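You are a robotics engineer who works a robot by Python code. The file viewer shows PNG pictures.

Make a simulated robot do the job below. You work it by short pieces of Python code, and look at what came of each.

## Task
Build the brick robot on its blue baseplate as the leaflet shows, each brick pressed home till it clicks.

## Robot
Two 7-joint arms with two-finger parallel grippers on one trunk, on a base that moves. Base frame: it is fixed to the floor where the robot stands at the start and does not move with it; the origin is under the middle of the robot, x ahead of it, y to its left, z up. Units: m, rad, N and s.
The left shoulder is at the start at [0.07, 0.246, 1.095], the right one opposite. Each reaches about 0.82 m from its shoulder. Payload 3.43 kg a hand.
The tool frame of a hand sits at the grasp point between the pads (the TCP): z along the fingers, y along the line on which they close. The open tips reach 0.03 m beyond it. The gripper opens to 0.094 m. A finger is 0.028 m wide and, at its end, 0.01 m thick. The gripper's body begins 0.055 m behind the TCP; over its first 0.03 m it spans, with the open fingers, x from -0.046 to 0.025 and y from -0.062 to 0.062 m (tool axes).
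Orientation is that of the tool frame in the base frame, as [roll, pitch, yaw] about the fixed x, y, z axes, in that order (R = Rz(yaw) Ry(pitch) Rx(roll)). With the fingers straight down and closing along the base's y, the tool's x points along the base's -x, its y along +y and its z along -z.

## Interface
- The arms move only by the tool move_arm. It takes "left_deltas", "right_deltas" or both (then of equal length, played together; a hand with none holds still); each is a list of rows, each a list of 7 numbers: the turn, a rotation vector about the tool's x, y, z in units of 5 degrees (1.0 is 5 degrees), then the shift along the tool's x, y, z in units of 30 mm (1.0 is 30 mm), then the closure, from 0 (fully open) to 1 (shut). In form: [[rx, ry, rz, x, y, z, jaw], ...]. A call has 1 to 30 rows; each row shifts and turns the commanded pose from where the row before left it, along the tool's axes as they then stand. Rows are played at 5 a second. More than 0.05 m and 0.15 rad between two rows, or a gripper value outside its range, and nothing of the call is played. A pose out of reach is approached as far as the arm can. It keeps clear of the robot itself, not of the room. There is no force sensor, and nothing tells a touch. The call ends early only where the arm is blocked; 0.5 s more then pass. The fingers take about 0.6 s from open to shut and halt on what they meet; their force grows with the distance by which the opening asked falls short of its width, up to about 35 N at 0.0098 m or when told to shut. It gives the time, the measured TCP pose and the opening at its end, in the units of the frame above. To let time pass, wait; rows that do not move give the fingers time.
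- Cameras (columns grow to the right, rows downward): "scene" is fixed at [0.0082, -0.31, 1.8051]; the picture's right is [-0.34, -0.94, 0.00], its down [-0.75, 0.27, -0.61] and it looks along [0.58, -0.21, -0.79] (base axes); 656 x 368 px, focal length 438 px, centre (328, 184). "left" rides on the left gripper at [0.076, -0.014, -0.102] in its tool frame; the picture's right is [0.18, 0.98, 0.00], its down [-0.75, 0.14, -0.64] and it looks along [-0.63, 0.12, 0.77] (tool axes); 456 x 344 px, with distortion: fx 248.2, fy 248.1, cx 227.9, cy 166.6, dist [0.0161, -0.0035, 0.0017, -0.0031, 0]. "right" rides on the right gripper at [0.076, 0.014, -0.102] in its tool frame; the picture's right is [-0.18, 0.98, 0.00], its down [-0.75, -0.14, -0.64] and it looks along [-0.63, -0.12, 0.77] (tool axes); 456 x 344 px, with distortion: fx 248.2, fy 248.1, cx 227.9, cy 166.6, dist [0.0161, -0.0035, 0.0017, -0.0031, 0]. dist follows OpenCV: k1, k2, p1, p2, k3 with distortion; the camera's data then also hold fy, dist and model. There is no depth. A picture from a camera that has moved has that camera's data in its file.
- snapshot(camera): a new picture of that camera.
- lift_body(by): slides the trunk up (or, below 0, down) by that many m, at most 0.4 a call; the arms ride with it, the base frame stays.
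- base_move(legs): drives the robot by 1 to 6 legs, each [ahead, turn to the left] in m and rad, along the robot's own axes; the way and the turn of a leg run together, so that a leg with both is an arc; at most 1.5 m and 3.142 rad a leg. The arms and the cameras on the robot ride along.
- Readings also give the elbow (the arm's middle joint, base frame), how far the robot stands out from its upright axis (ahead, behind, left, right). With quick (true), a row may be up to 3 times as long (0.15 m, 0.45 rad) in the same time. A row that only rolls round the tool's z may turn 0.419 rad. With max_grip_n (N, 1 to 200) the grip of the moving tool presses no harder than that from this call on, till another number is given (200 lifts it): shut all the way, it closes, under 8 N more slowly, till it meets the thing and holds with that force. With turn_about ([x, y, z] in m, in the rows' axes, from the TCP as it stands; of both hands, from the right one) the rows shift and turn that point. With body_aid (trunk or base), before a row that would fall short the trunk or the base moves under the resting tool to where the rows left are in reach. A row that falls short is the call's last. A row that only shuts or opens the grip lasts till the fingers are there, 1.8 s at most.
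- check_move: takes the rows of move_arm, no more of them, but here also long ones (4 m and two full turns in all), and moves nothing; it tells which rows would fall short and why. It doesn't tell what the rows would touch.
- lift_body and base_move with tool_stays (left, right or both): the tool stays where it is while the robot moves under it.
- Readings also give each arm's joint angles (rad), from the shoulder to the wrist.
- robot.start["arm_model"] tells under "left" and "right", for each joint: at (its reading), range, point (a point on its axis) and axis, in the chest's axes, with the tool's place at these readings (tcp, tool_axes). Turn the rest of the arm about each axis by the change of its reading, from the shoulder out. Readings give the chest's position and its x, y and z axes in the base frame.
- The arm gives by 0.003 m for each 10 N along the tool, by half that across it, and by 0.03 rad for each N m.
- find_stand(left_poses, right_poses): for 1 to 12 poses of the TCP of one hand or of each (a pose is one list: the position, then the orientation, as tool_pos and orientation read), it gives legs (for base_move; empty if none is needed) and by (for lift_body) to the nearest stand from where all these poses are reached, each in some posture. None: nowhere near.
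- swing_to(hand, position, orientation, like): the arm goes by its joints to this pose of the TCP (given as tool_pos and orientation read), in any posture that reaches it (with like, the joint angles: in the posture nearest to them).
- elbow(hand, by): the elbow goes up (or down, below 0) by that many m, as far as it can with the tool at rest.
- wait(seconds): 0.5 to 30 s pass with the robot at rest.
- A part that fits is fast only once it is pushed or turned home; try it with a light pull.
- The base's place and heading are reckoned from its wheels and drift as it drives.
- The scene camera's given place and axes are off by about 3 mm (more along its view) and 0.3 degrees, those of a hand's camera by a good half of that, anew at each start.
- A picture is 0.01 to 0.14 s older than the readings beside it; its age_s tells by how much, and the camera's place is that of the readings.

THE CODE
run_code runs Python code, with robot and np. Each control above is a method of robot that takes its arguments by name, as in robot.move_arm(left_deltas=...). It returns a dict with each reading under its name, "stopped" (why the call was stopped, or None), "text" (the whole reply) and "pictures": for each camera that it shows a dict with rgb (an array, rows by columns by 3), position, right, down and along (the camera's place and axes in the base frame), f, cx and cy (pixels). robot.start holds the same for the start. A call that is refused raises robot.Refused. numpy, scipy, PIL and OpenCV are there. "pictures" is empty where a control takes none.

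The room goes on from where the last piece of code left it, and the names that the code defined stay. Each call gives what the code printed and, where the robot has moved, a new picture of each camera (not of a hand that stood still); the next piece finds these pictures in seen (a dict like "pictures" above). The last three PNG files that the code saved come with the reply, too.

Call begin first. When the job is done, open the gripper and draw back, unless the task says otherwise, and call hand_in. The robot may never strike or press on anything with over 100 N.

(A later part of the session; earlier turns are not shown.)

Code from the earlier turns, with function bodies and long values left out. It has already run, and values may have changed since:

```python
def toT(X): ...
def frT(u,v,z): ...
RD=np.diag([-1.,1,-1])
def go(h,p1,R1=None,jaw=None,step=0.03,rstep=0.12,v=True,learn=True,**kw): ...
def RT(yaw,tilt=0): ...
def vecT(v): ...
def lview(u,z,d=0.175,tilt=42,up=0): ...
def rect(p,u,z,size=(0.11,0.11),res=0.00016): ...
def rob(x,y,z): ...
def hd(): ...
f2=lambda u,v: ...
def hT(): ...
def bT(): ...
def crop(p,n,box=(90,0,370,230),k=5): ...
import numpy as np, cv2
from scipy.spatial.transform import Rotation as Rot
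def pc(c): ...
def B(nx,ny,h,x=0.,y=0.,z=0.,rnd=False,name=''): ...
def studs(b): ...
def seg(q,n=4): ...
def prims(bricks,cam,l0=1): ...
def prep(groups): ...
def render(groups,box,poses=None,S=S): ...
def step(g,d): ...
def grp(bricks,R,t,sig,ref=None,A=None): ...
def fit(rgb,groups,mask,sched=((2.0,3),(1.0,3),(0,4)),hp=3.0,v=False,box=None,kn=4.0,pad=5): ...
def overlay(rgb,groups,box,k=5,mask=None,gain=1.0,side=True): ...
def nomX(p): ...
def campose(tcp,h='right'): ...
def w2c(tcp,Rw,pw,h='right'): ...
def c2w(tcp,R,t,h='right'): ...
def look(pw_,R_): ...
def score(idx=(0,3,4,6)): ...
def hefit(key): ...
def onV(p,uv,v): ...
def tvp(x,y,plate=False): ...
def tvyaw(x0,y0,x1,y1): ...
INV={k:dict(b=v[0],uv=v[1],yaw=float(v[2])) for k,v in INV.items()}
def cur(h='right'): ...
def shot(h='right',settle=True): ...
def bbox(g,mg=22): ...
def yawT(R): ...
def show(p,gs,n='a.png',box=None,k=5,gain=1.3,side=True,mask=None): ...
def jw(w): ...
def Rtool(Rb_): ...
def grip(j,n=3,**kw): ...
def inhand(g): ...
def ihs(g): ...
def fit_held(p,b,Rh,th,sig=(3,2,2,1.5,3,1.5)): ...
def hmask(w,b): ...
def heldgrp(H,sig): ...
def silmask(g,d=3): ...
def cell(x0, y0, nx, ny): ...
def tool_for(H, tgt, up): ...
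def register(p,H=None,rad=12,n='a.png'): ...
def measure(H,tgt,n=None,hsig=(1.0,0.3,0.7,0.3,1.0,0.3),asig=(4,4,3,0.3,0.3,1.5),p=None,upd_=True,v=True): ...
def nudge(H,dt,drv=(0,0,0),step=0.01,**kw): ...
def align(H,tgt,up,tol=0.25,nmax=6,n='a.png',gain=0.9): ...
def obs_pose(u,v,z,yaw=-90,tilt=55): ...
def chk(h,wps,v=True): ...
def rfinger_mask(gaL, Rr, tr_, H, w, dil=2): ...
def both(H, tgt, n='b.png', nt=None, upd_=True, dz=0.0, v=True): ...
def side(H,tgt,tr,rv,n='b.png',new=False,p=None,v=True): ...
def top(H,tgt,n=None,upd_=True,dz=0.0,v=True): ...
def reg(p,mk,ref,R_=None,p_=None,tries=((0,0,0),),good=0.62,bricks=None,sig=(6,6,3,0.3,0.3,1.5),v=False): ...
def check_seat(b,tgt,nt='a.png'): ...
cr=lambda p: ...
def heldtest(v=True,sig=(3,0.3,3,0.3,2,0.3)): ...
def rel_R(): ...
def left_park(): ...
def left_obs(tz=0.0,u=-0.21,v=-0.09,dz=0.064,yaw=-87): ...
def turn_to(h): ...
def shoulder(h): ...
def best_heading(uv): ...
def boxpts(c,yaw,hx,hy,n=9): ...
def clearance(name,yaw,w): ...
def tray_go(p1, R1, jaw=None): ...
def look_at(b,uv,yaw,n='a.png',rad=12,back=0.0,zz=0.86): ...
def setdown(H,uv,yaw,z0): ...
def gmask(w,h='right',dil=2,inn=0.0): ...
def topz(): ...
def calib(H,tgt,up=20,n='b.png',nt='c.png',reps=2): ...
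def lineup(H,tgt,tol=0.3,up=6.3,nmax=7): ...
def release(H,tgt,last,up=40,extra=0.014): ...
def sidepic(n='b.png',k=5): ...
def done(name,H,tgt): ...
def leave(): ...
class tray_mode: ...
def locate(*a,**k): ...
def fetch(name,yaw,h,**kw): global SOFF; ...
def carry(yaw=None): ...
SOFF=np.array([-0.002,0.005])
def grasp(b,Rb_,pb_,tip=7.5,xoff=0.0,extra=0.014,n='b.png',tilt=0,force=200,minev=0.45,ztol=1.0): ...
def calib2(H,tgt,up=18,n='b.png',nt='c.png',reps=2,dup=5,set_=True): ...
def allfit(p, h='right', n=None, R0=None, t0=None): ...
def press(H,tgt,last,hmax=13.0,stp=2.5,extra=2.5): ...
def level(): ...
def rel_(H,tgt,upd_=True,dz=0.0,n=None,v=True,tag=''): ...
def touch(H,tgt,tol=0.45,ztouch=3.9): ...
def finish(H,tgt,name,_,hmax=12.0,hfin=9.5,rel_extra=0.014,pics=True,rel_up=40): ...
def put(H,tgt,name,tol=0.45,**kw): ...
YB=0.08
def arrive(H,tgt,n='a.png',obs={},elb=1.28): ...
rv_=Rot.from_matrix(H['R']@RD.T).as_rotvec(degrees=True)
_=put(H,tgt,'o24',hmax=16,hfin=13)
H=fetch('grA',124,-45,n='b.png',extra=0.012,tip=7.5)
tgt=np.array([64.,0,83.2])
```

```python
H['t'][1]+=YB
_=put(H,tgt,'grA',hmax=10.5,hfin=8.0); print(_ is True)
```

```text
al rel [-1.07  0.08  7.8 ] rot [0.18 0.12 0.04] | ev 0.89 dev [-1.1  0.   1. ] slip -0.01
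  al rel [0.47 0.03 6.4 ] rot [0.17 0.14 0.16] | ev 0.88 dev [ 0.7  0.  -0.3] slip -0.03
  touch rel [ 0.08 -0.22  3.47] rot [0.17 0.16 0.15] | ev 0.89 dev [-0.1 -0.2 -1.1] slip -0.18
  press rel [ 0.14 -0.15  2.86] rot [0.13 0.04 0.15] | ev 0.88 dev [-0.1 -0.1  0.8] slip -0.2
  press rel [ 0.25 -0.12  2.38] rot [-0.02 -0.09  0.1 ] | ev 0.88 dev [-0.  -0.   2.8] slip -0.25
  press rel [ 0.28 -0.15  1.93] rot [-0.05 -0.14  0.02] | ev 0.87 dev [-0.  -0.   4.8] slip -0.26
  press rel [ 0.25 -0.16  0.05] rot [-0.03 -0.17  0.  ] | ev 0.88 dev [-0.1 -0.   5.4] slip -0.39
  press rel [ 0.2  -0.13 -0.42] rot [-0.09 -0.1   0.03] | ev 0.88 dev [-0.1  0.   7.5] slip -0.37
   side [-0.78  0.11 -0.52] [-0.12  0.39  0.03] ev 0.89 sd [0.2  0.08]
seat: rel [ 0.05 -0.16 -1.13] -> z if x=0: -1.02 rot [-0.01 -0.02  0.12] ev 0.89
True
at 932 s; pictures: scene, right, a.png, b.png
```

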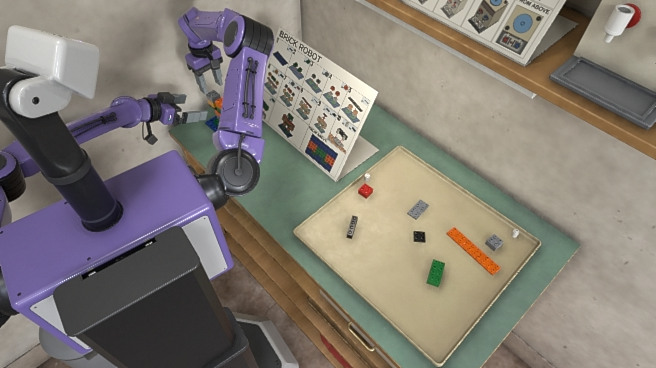

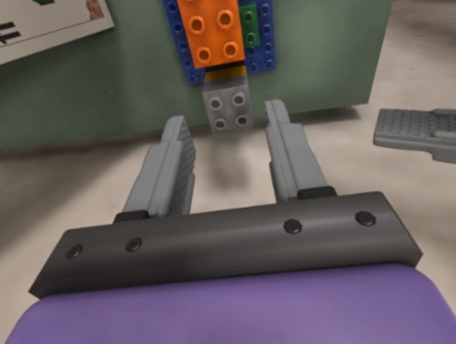

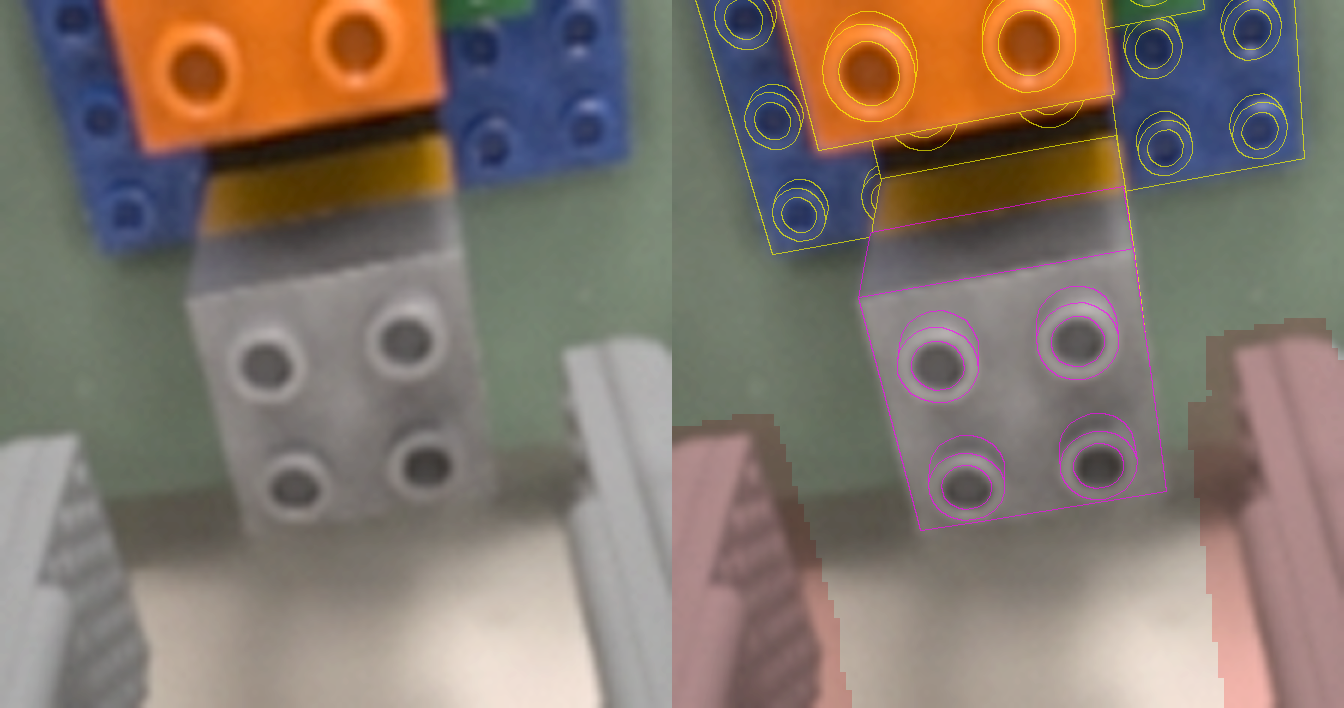

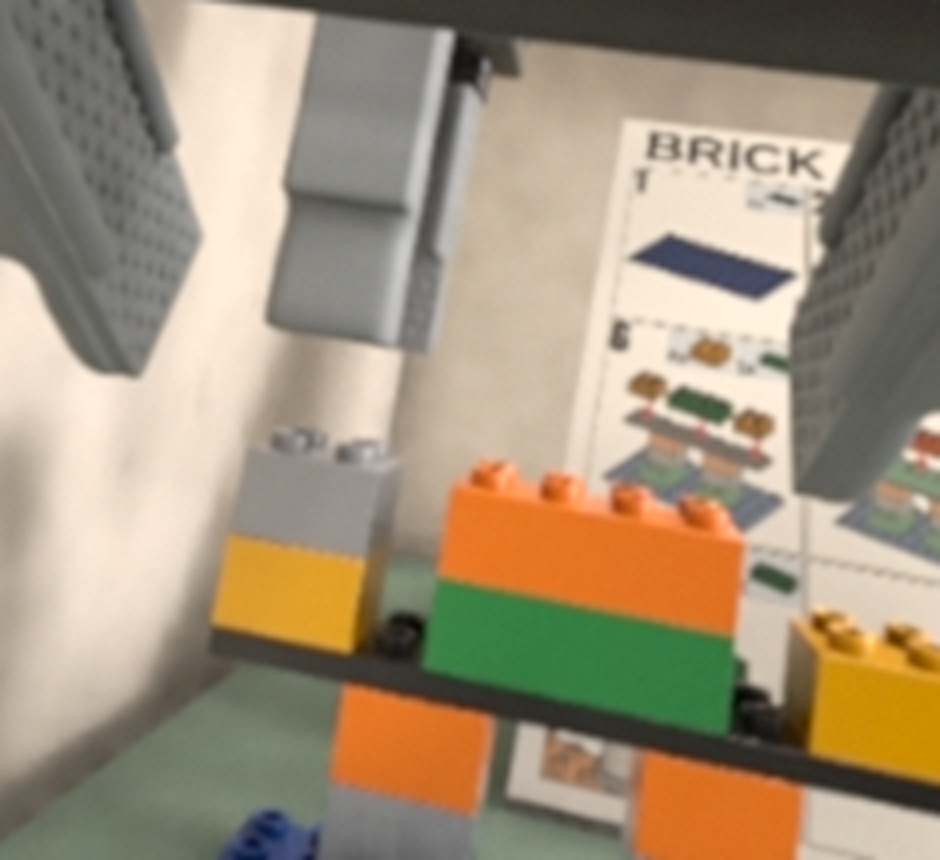

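```python
leave()
print(clearance('grB',86,0.044),clearance('grB',-4,0.044))
turn_to(-58)
uv=INV['grB']['uv']+SOFF
for z in (0.86,0.80):
    chk('right',[(frT(uv[0],uv[1],0.95),RT(86)),(frT(uv[0],uv[1],z),RT(86))])
```

```text
left T [-0.204 -0.246  1.   ] err [ 2.3 -1.8  0.7] [-0.13 -0.22  0.13] elbow [-0.28 -0.73  1.18] q [ 2.    0.79  1.14  2.18 -1.06 -0.31 -0.21]
(np.float64(28.3), 'o210') (np.float64(9.1), 'o210')
base [-0.615 -0.341] hd -57.3
12 every row is in reach
12 every row is in reach
at 943 s; pictures: scene, right, left
```

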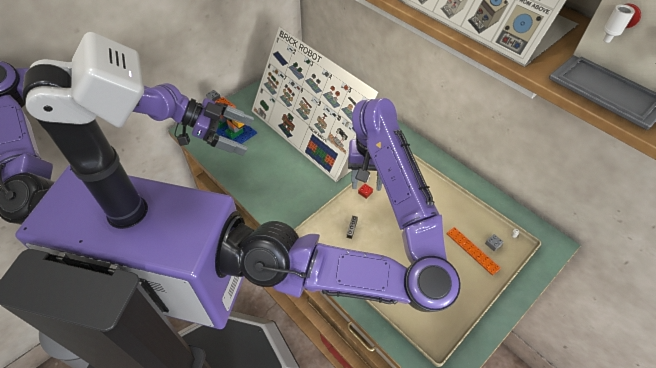

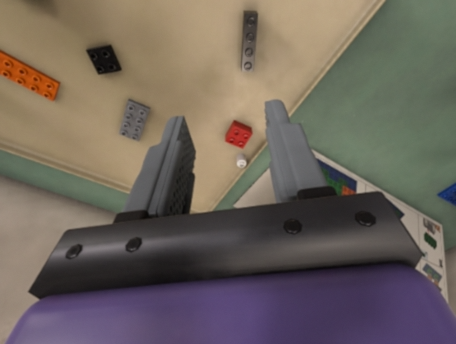

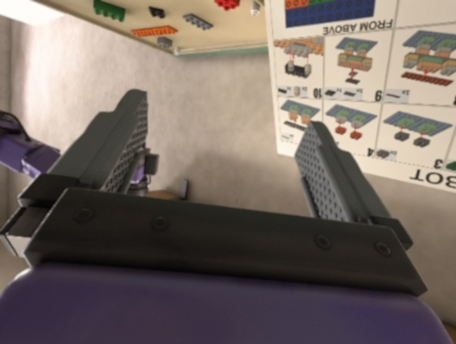

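```python
it=INV['grB'];Rb,pb,o=look_at(it['b'],it['uv']+SOFF,86,rad=15)
assert o['ev']>0.5 and np.linalg.norm(toT(pb)[:2]-it['uv']-SOFF)<0.018
SOFF=0.4*SOFF+0.6*(toT(pb)[:2]-it['uv'])
H=grasp(it['b'],Rb,pb,n='b.png',extra=0.012,tip=7.5)
```

```text
right T [-1.028  0.39   0.86 ] err [ 0.3  0.2 -0.1] [ 0.23  0.05 -0.11] elbow [-0.99  0.06  1.1 ] q [ 1.9   1.42  0.99  0.86  1.27  1.69 -0.47]
seen [-1.0254  0.391   0.7664] yaw 84.9 ev 0.82 shift [0.0027 0.0012]
before grip [-0.85 -0.86 37.96] [0.   0.35 0.5 ] ev 0.33 T [-1.0244  0.3885  0.7665]
held [-0.41  0.23 38.55] [ 0.25  0.01 -0.26] ev 0.64 w 0.0308
at 957 s; pictures: scene, right, a.png, b.png
```

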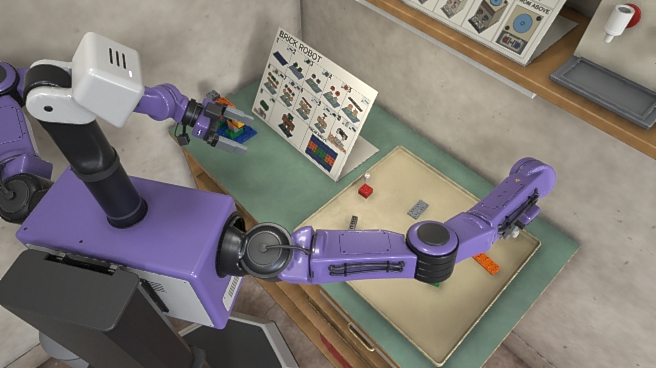

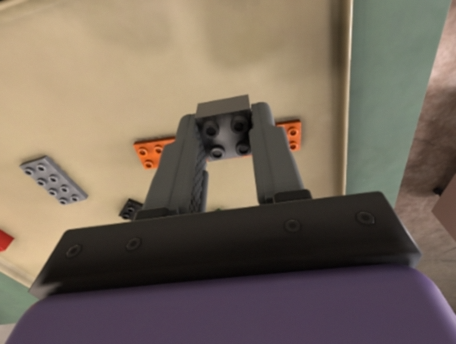

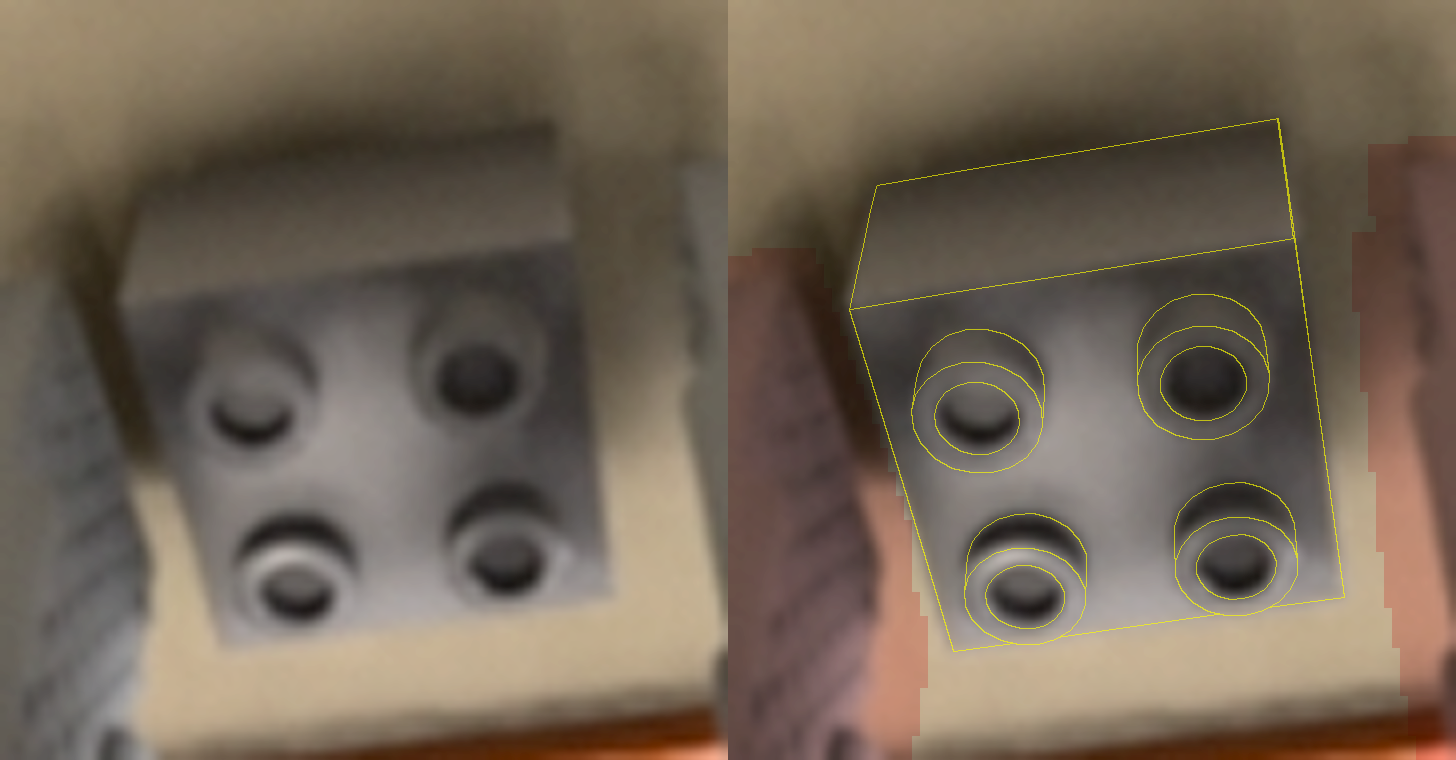

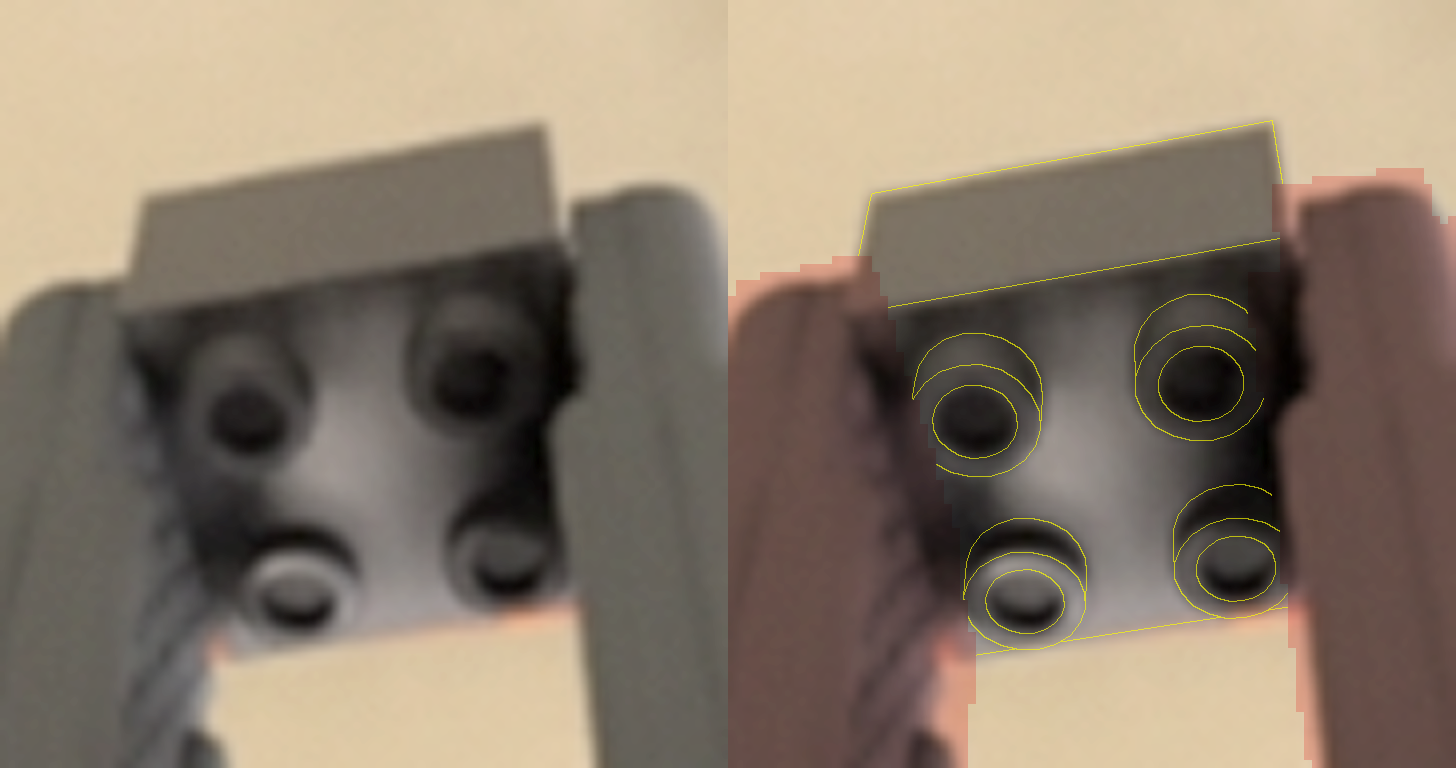

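```python
tgt=np.array([-64.,0,83.2])
arrive(H,tgt,n='a.png',obs=dict(dz=0.045,u=-0.245),elb=1.33)
calib(H,tgt,up=26)
```

```text
right T [-0.74   0.167  1.   ] err [ 0.6 -2.1 -1.8] [-0.01  0.07  0.25] elbow [-1.02  0.02  1.09] q [2.48 1.63 0.99 2.2  0.84 2.37 2.7 ]
base [-0.616 -0.341] hd -10.9
right T [-0.235  0.144  0.965] err [1.  0.7 1.4] [ 0.13 -0.08  0.09] elbow [-0.51  0.07  1.32] q [ 2.82  0.48 -0.16  1.8   2.37  1.14  2.58]
reg shift [-0.2 -0.9 -2. ] T [-0.172  0.142  0.766] yaw 1.32 ev 0.79
left T [-0.22   0.027  0.909] err [-0.4 -0.  -0.4] [ 0.39 -0.11  0.09] elbow [-0.27 -0.42  1.18] q [ 1.97 -0.29  0.91  1.37 -1.01  0.09  0.03]
 rel [-2.72  0.25 26.77] rot [ 0.15  0.05 -0.02] | ev 0.89 dev [-2.8  0.2  0.8] slip 0
calib: inhand [-0.5   0.29 38.48] [ 0.15  0.28 -0.08] ev 0.87 | top [-2.63  0.32 26.84] [ 0.24  0.32 -0.2 ] side [-2.42  0.31 27.28] 0.25 ev 0.83 lam -0.23 res [0.35 0.21]
 rel [-0.25 -0.76 19.99] rot [ 0.15  0.06 -0.  ] | ev 0.87 dev [-0.3 -0.7 -0.7] slip 0
calib: inhand [-0.53  0.26 38.61] [ 0.17  0.3  -0.06] ev 0.87 | top [-0.13 -0.73 19.93] [ 0.23  0.35 -0.2 ] side [-0.19 -0.77 20.48] 0.92 ev 0.83 lam -0.43 res [0.2  0.12]
in-hand [-0.35  0.31 38.28]
at 977 s; pictures: scene, right, left, a.png, b.png, c.png
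```

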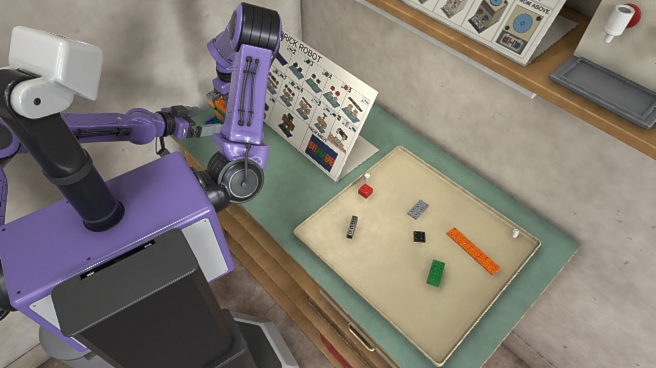

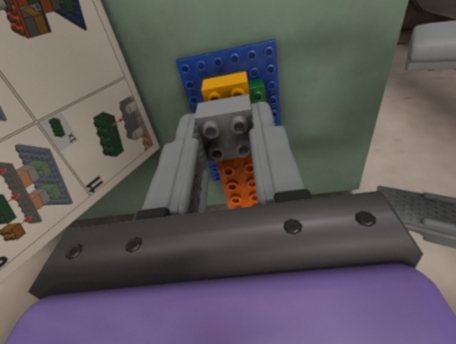

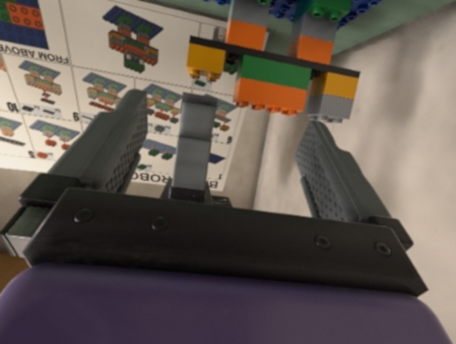

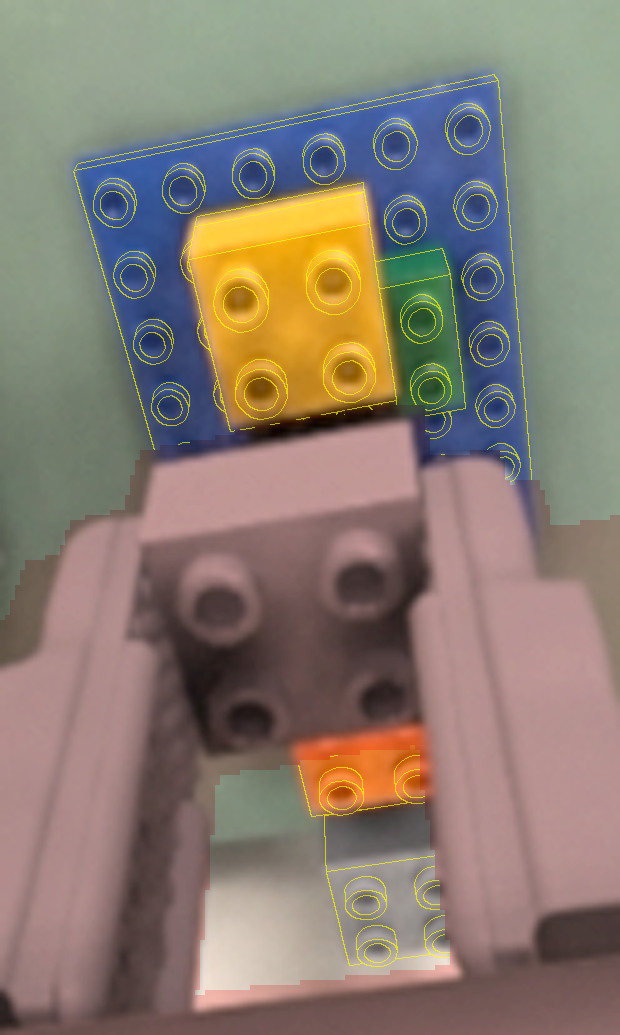

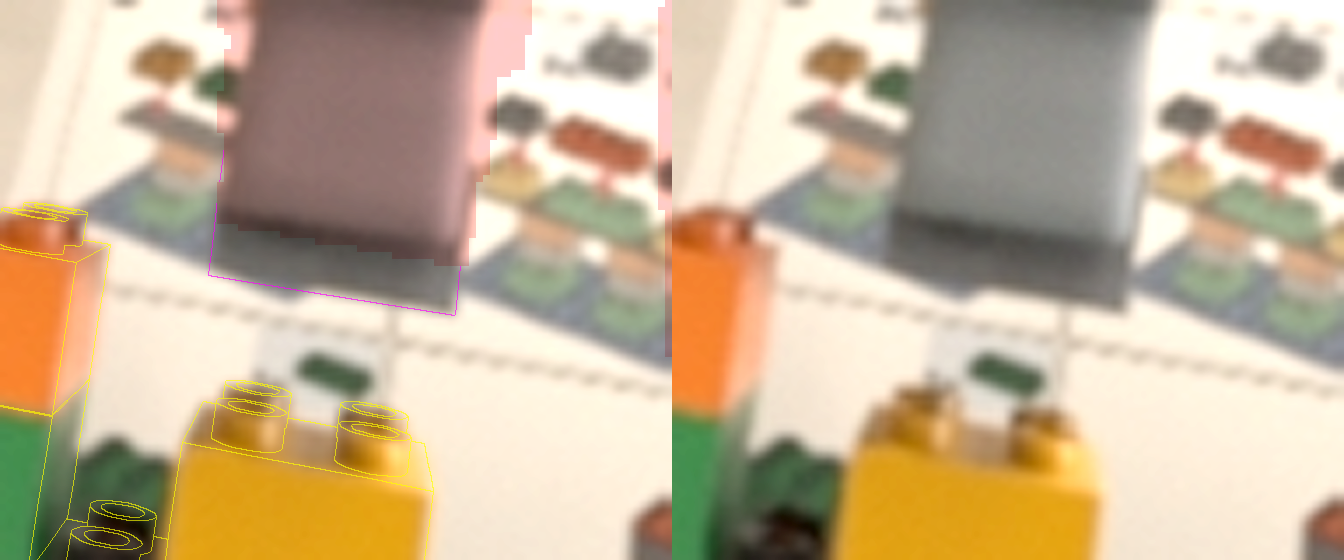

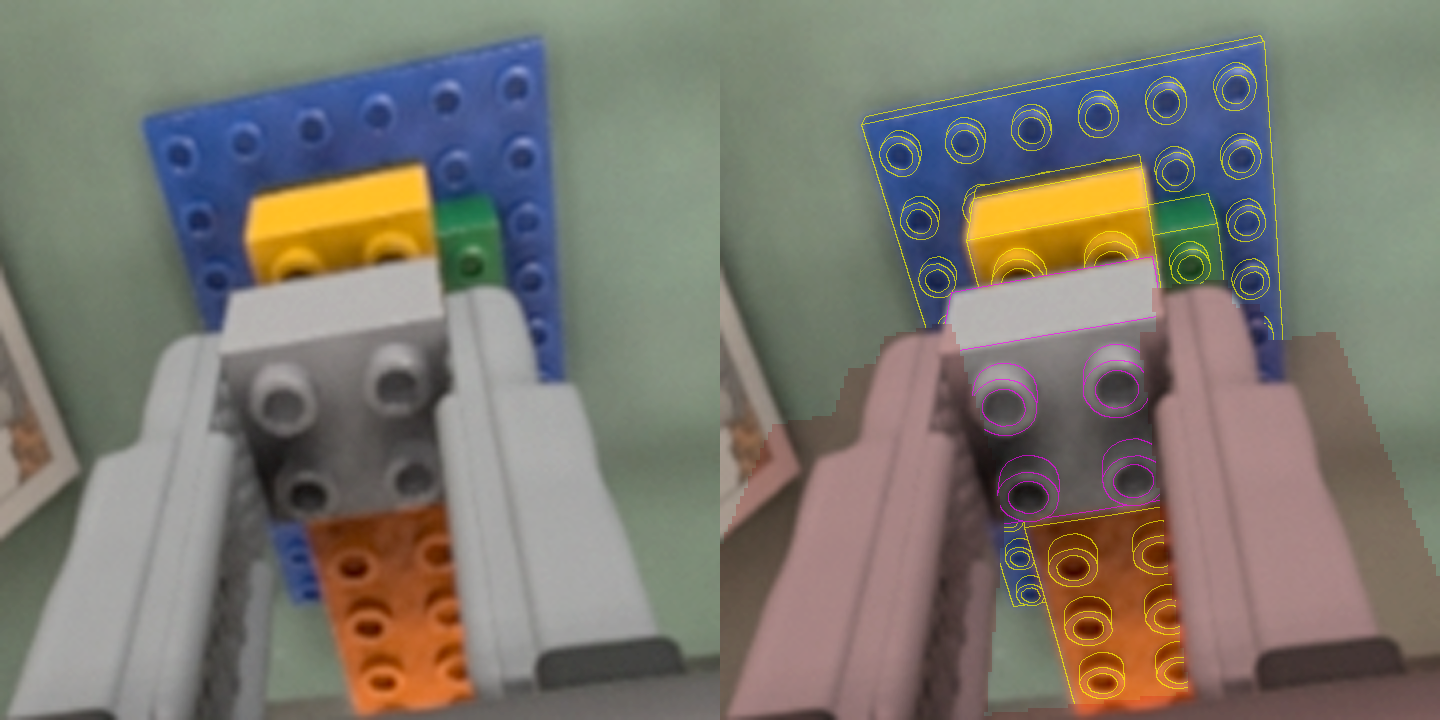

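```python
H['t'][1]+=YB
_=put(H,tgt,'grB',hmax=10.5,hfin=8.0); print(_ is True)
```

```text
al rel [1.2  0.46 7.69] rot [ 0.24  0.21 -0.2 ] | ev 0.9 dev [1.3 0.5 0.7] slip 0.1
  al rel [ 0.9  -1.    5.85] rot [ 0.23  0.23 -0.22] | ev 0.88 dev [ 0.6 -1.1 -0.8] slip 0.11
  al rel [-0.02 -0.17  6.28] rot [ 0.23  0.23 -0.19] | ev 0.88 dev [-0.2  0.1  0.1] slip 0.05
  touch rel [-0.13 -0.42  4.06] rot [ 0.25  0.21 -0.25] | ev 0.88 dev [-0.  -0.3 -0.5] slip 0.04
  touch rel [ 0.09 -0.05  3.22] rot [ 0.24  0.23 -0.32] | ev 0.89 dev [ 0.1 -0.2 -0.2] slip 0.04
  press rel [ 0.03 -0.03  2.69] rot [ 0.07  0.15 -0.1 ] | ev 0.88 dev [-0.  -0.1  1.8] slip 0.04
  press rel [ 0.19 -0.07  2.19] rot [-0.    0.16 -0.07] | ev 0.88 dev [ 0.2 -0.1  3.7] slip 0.04
  press rel [ 0.21 -0.03 -0.46] rot [-0.14  0.15 -0.05] | ev 0.88 dev [0.2 0.  3.6] slip 0.13
  press rel [ 0.14 -0.02 -0.41] rot [-0.17  0.15 -0.07] | ev 0.88 dev [0.1 0.  6.1] slip 0.12
  final rel [ 0.16 -0.02 -0.49] rot [-0.18  0.14 -0.08] | ev 0.88 dev [0.1 0.  7.9] slip 0.1
   side [ 0.07  0.09 -0.27] [-0.18  0.27 -0.11] ev 0.85 sd [0.3  0.08]
seat: rel [ 0.01 -0.11  0.14] -> z if x=0: 0.17 rot [-0.05  0.04 -0.03] ev 0.86
True
at 993 s; pictures: scene, right, a.png, b.png
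```

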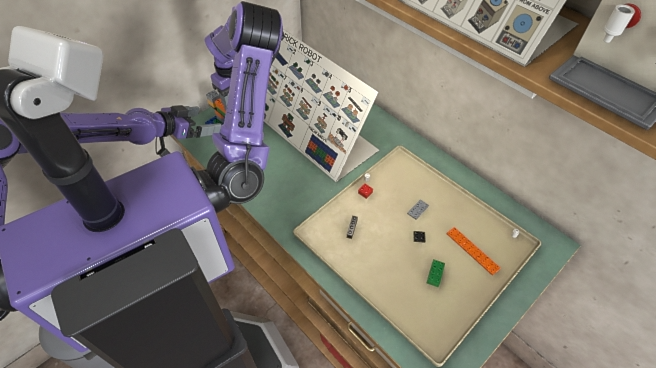

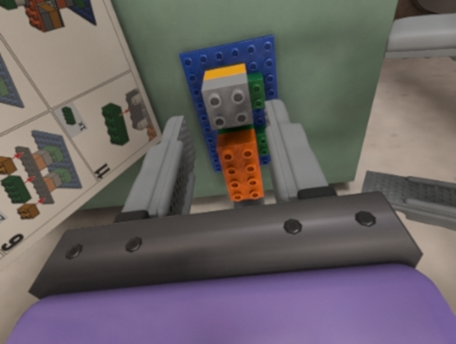

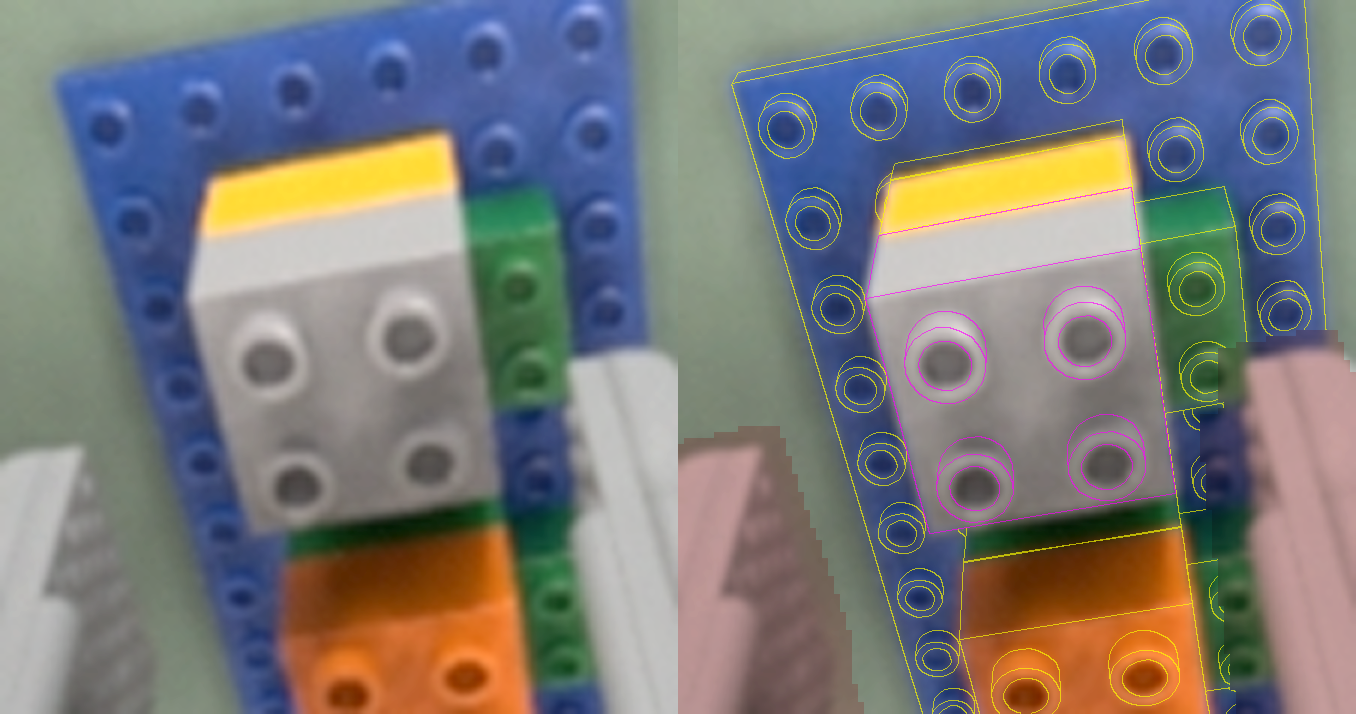

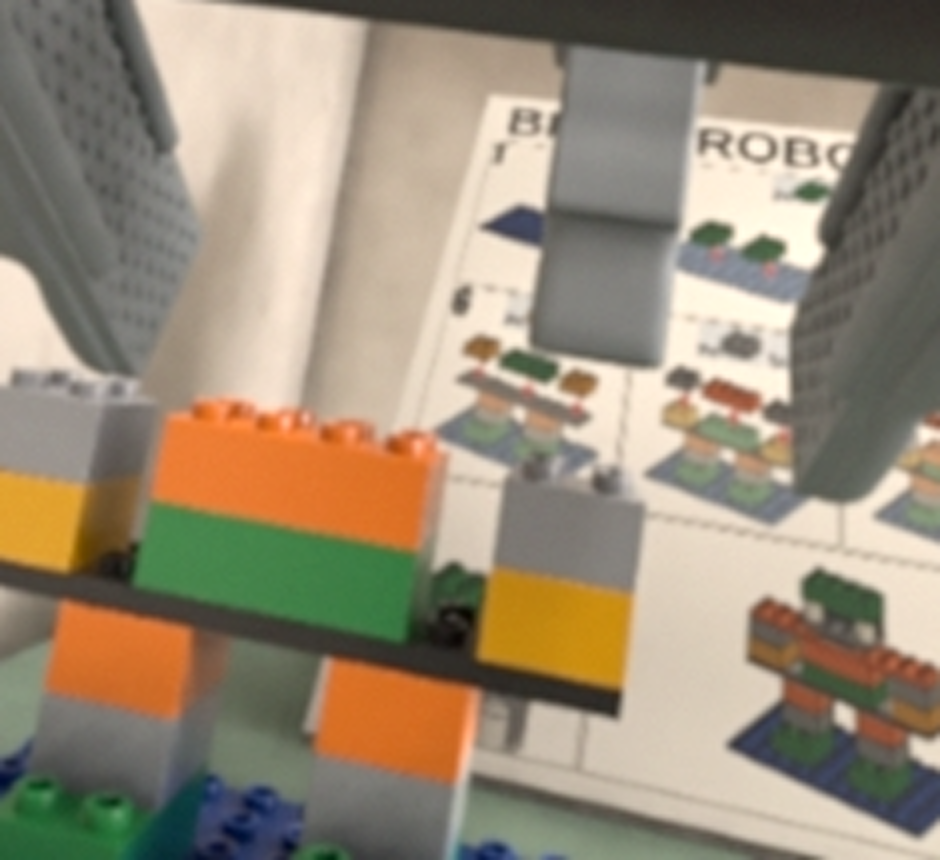

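```python
leave();print(clearance('o210',-6,0.044))
turn_to(-60);it=INV['o210']
Rb,pb,o=look_at(it['b'],it['uv']+SOFF,-6,rad=12,zz=0.88)
```

```text
left T [-0.204 -0.232  1.   ] err [-0.7  2.   1. ] [ 0.26  0.14 -0.02] elbow [-0.27 -0.72  1.16] q [ 1.95  0.82  1.2   2.17 -1.06 -0.38 -0.19]
(np.float64(59.5), 'g24a')
base [-0.622 -0.341] hd -58.7
right T [-0.999  0.333  0.88 ] err [-1.1  0.5 -1.9] [-0.14 -0.23 -0.18] elbow [-1.04 -0.    1.07] q [2.26 1.69 0.9  1.33 0.88 1.9  1.28]
seen [-0.9983  0.3325  0.7663] yaw -5.7 ev 0.87 shift [ 0.0005 -0.0001]
at 1008 s; pictures: scene, right, left, a.png
```

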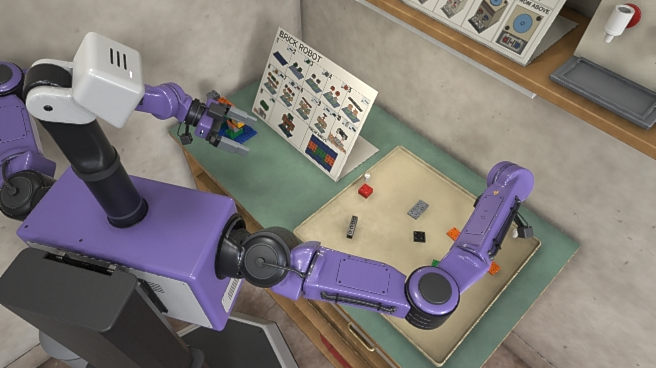

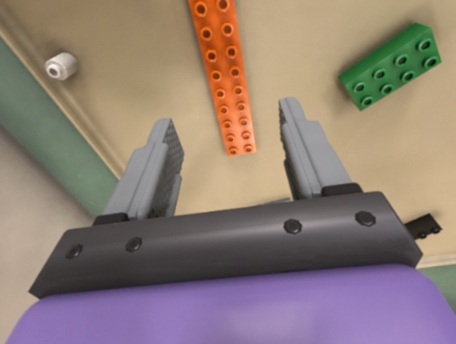

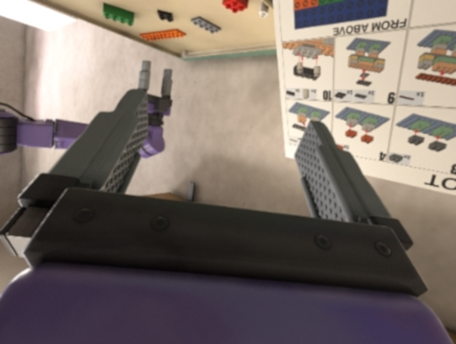

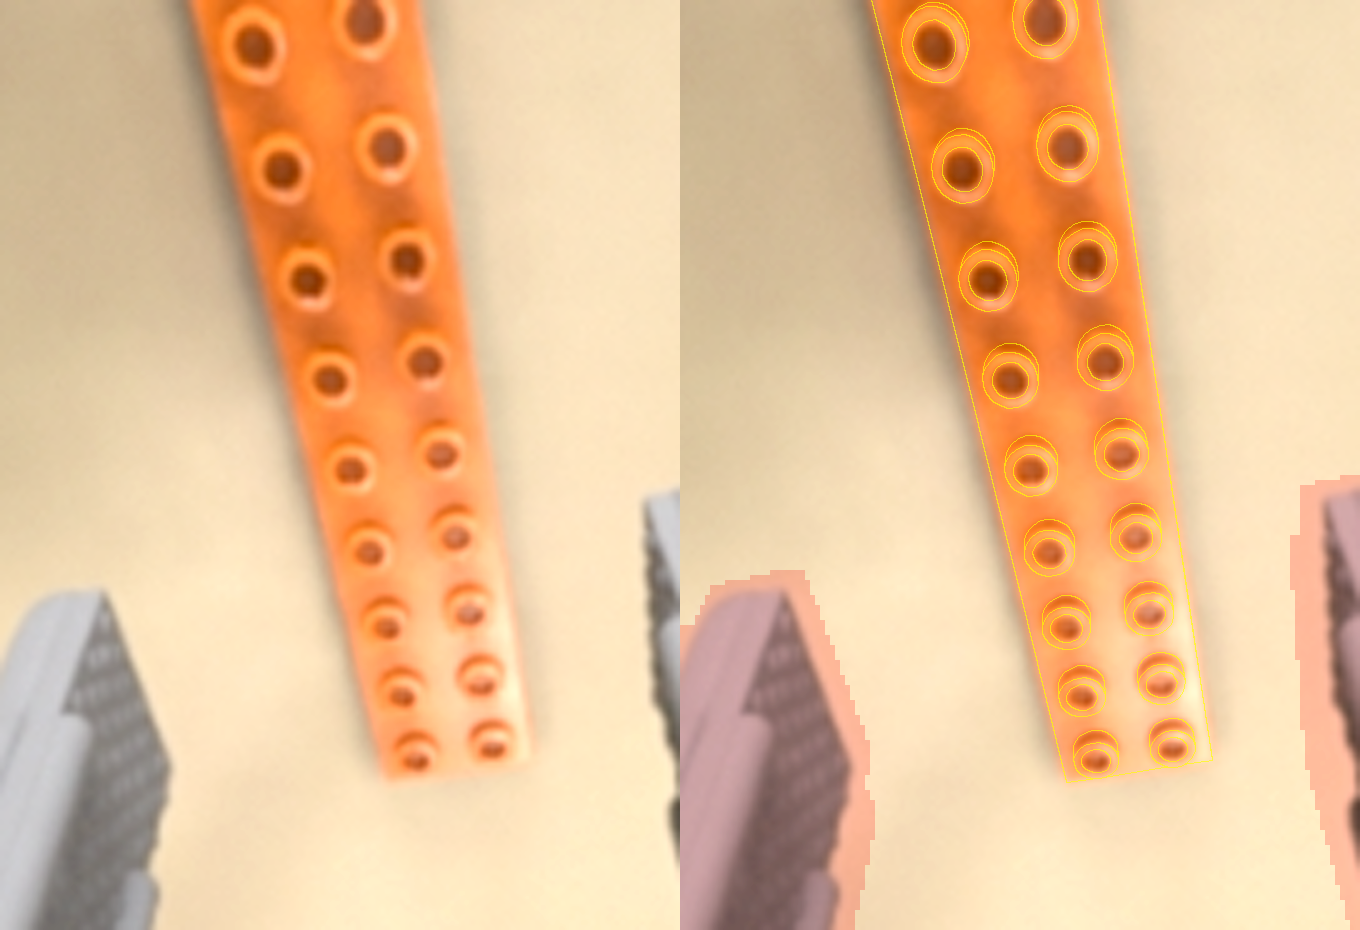

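```python
H=grasp(it['b'],Rb,pb,n='b.png',extra=0.012,tip=1.0,ztol=0.6)
```

```text
before grip [ 1.16 -0.25 30.47] [0.75 0.12 0.03] ev 0.72 T [-0.9992  0.3322  0.7661]
held [ 1.19  0.4  29.86] [0.66 0.23 0.03] ev 0.76 w 0.0309
at 1015 s; pictures: scene, right, a.png, b.png
```

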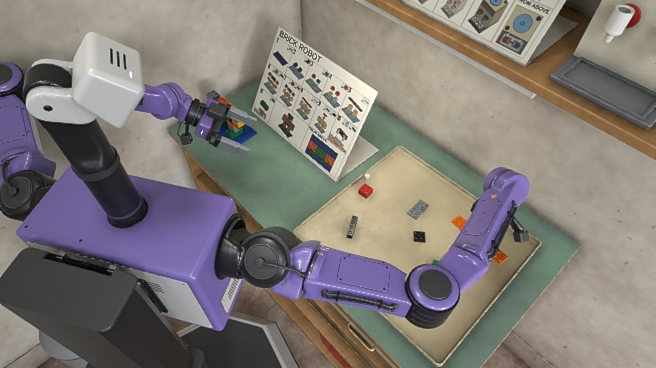

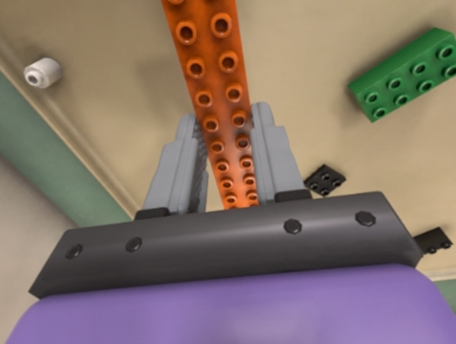

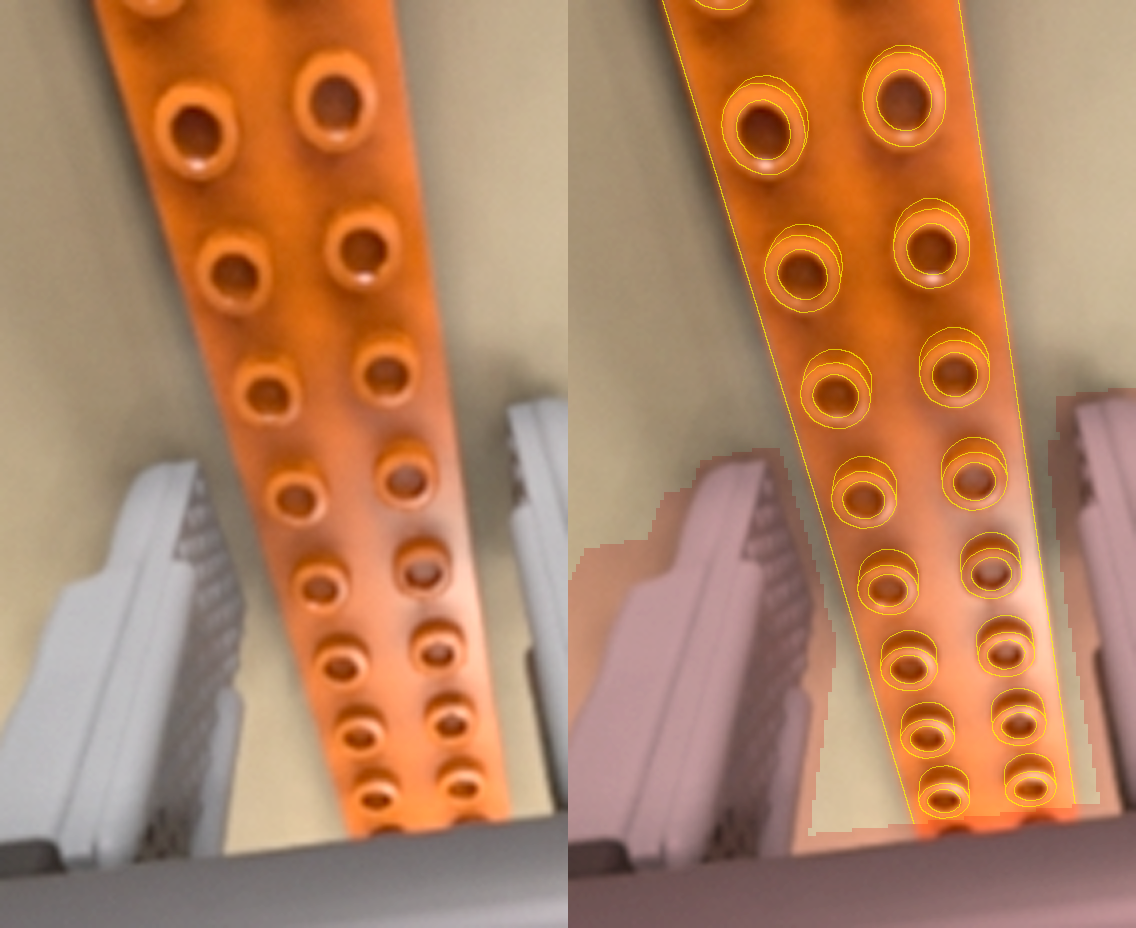

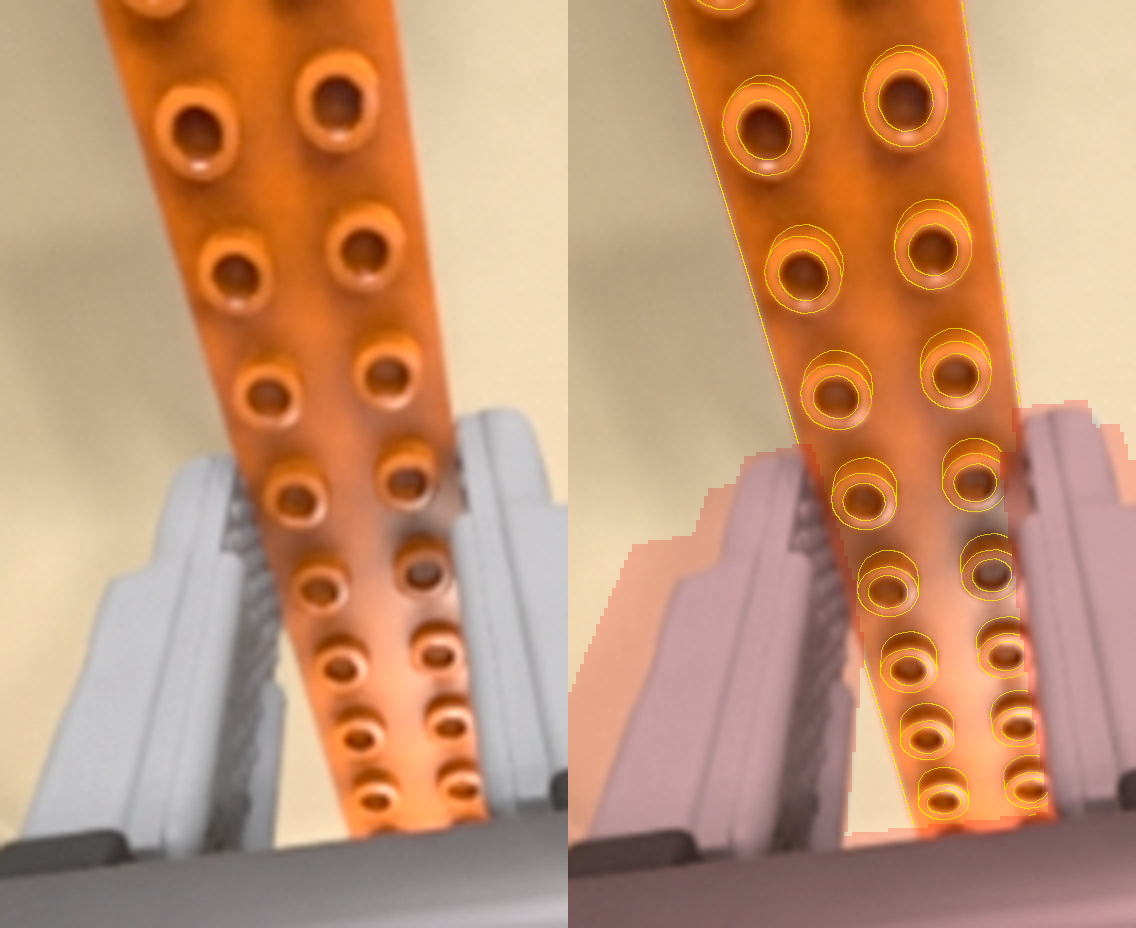

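```python
tgt=np.array([0.,0,102.4])
arrive(H,tgt,n='a.png',obs=dict(dz=0.04,u=-0.2,v=-0.10))
calib2(H,tgt,set_=False)
```

```text
right T [-0.759  0.164  1.   ] err [-2.1  0.1 -1.2] [-0.13 -0.07  0.13] elbow [-1.04  0.    1.08] q [2.57 1.67 0.92 2.22 0.78 2.44 2.64]
base [-0.621 -0.342] hd -8.0
right T [-0.199  0.143  0.954] err [ 1.4 -1.1  2.3] [ 0.09 -0.07  0.09] elbow [-0.52  0.13  1.26] q [2.75 0.84 0.09 1.72 1.88 1.36 2.77]
reg shift [-1.4 -3.4  0.5] T [-0.172  0.143  0.767] yaw 1.24 ev 0.69
left T [-0.176  0.018  0.924] err [ 1.2 -0.3  1. ] [ 0.16 -0.03  0.25] elbow [-0.25 -0.46  1.11] q [ 1.66 -0.16  1.23  1.21 -1.11 -0.27 -0.13]
 rel [-0.2   0.38 18.31] rot [-0.18  0.09 -0.2 ] | ev 0.68 dev [-0.2  0.5  0.3] slip 0
calib2: top inhand [ 0.95  0.38 30.2 ] [ 0.63  0.23 -0.02] ev 0.8 | top [ 0.04  0.36 17.97] [-0.15  0.09 -0.15] side [ 1.27  0.42 17.24] 0.2 ev 0.78 -> inhand [-0.28  0.29 30.94] [ 0.63  0.34 -0.02]
 rel [-1.28 -0.05 13.02] rot [-0.18 -0.01 -0.26] | ev 0.67 dev [ 0.2 -0.2 -0.3] slip 0
calib2: top inhand [ 0.97  0.38 30.17] [ 0.58  0.27 -0.01] ev 0.79 | top [-1.06 -0.07 12.71] [-0.1   0.03 -0.22] side [ 0.07 -0.01 12.59] 0.19 ev 0.81 -> inhand [-0.16  0.37 30.3 ] [ 0.58  0.43 -0.01]
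at 1036 s; pictures: scene, right, left, a.png, b.png, c.png
```

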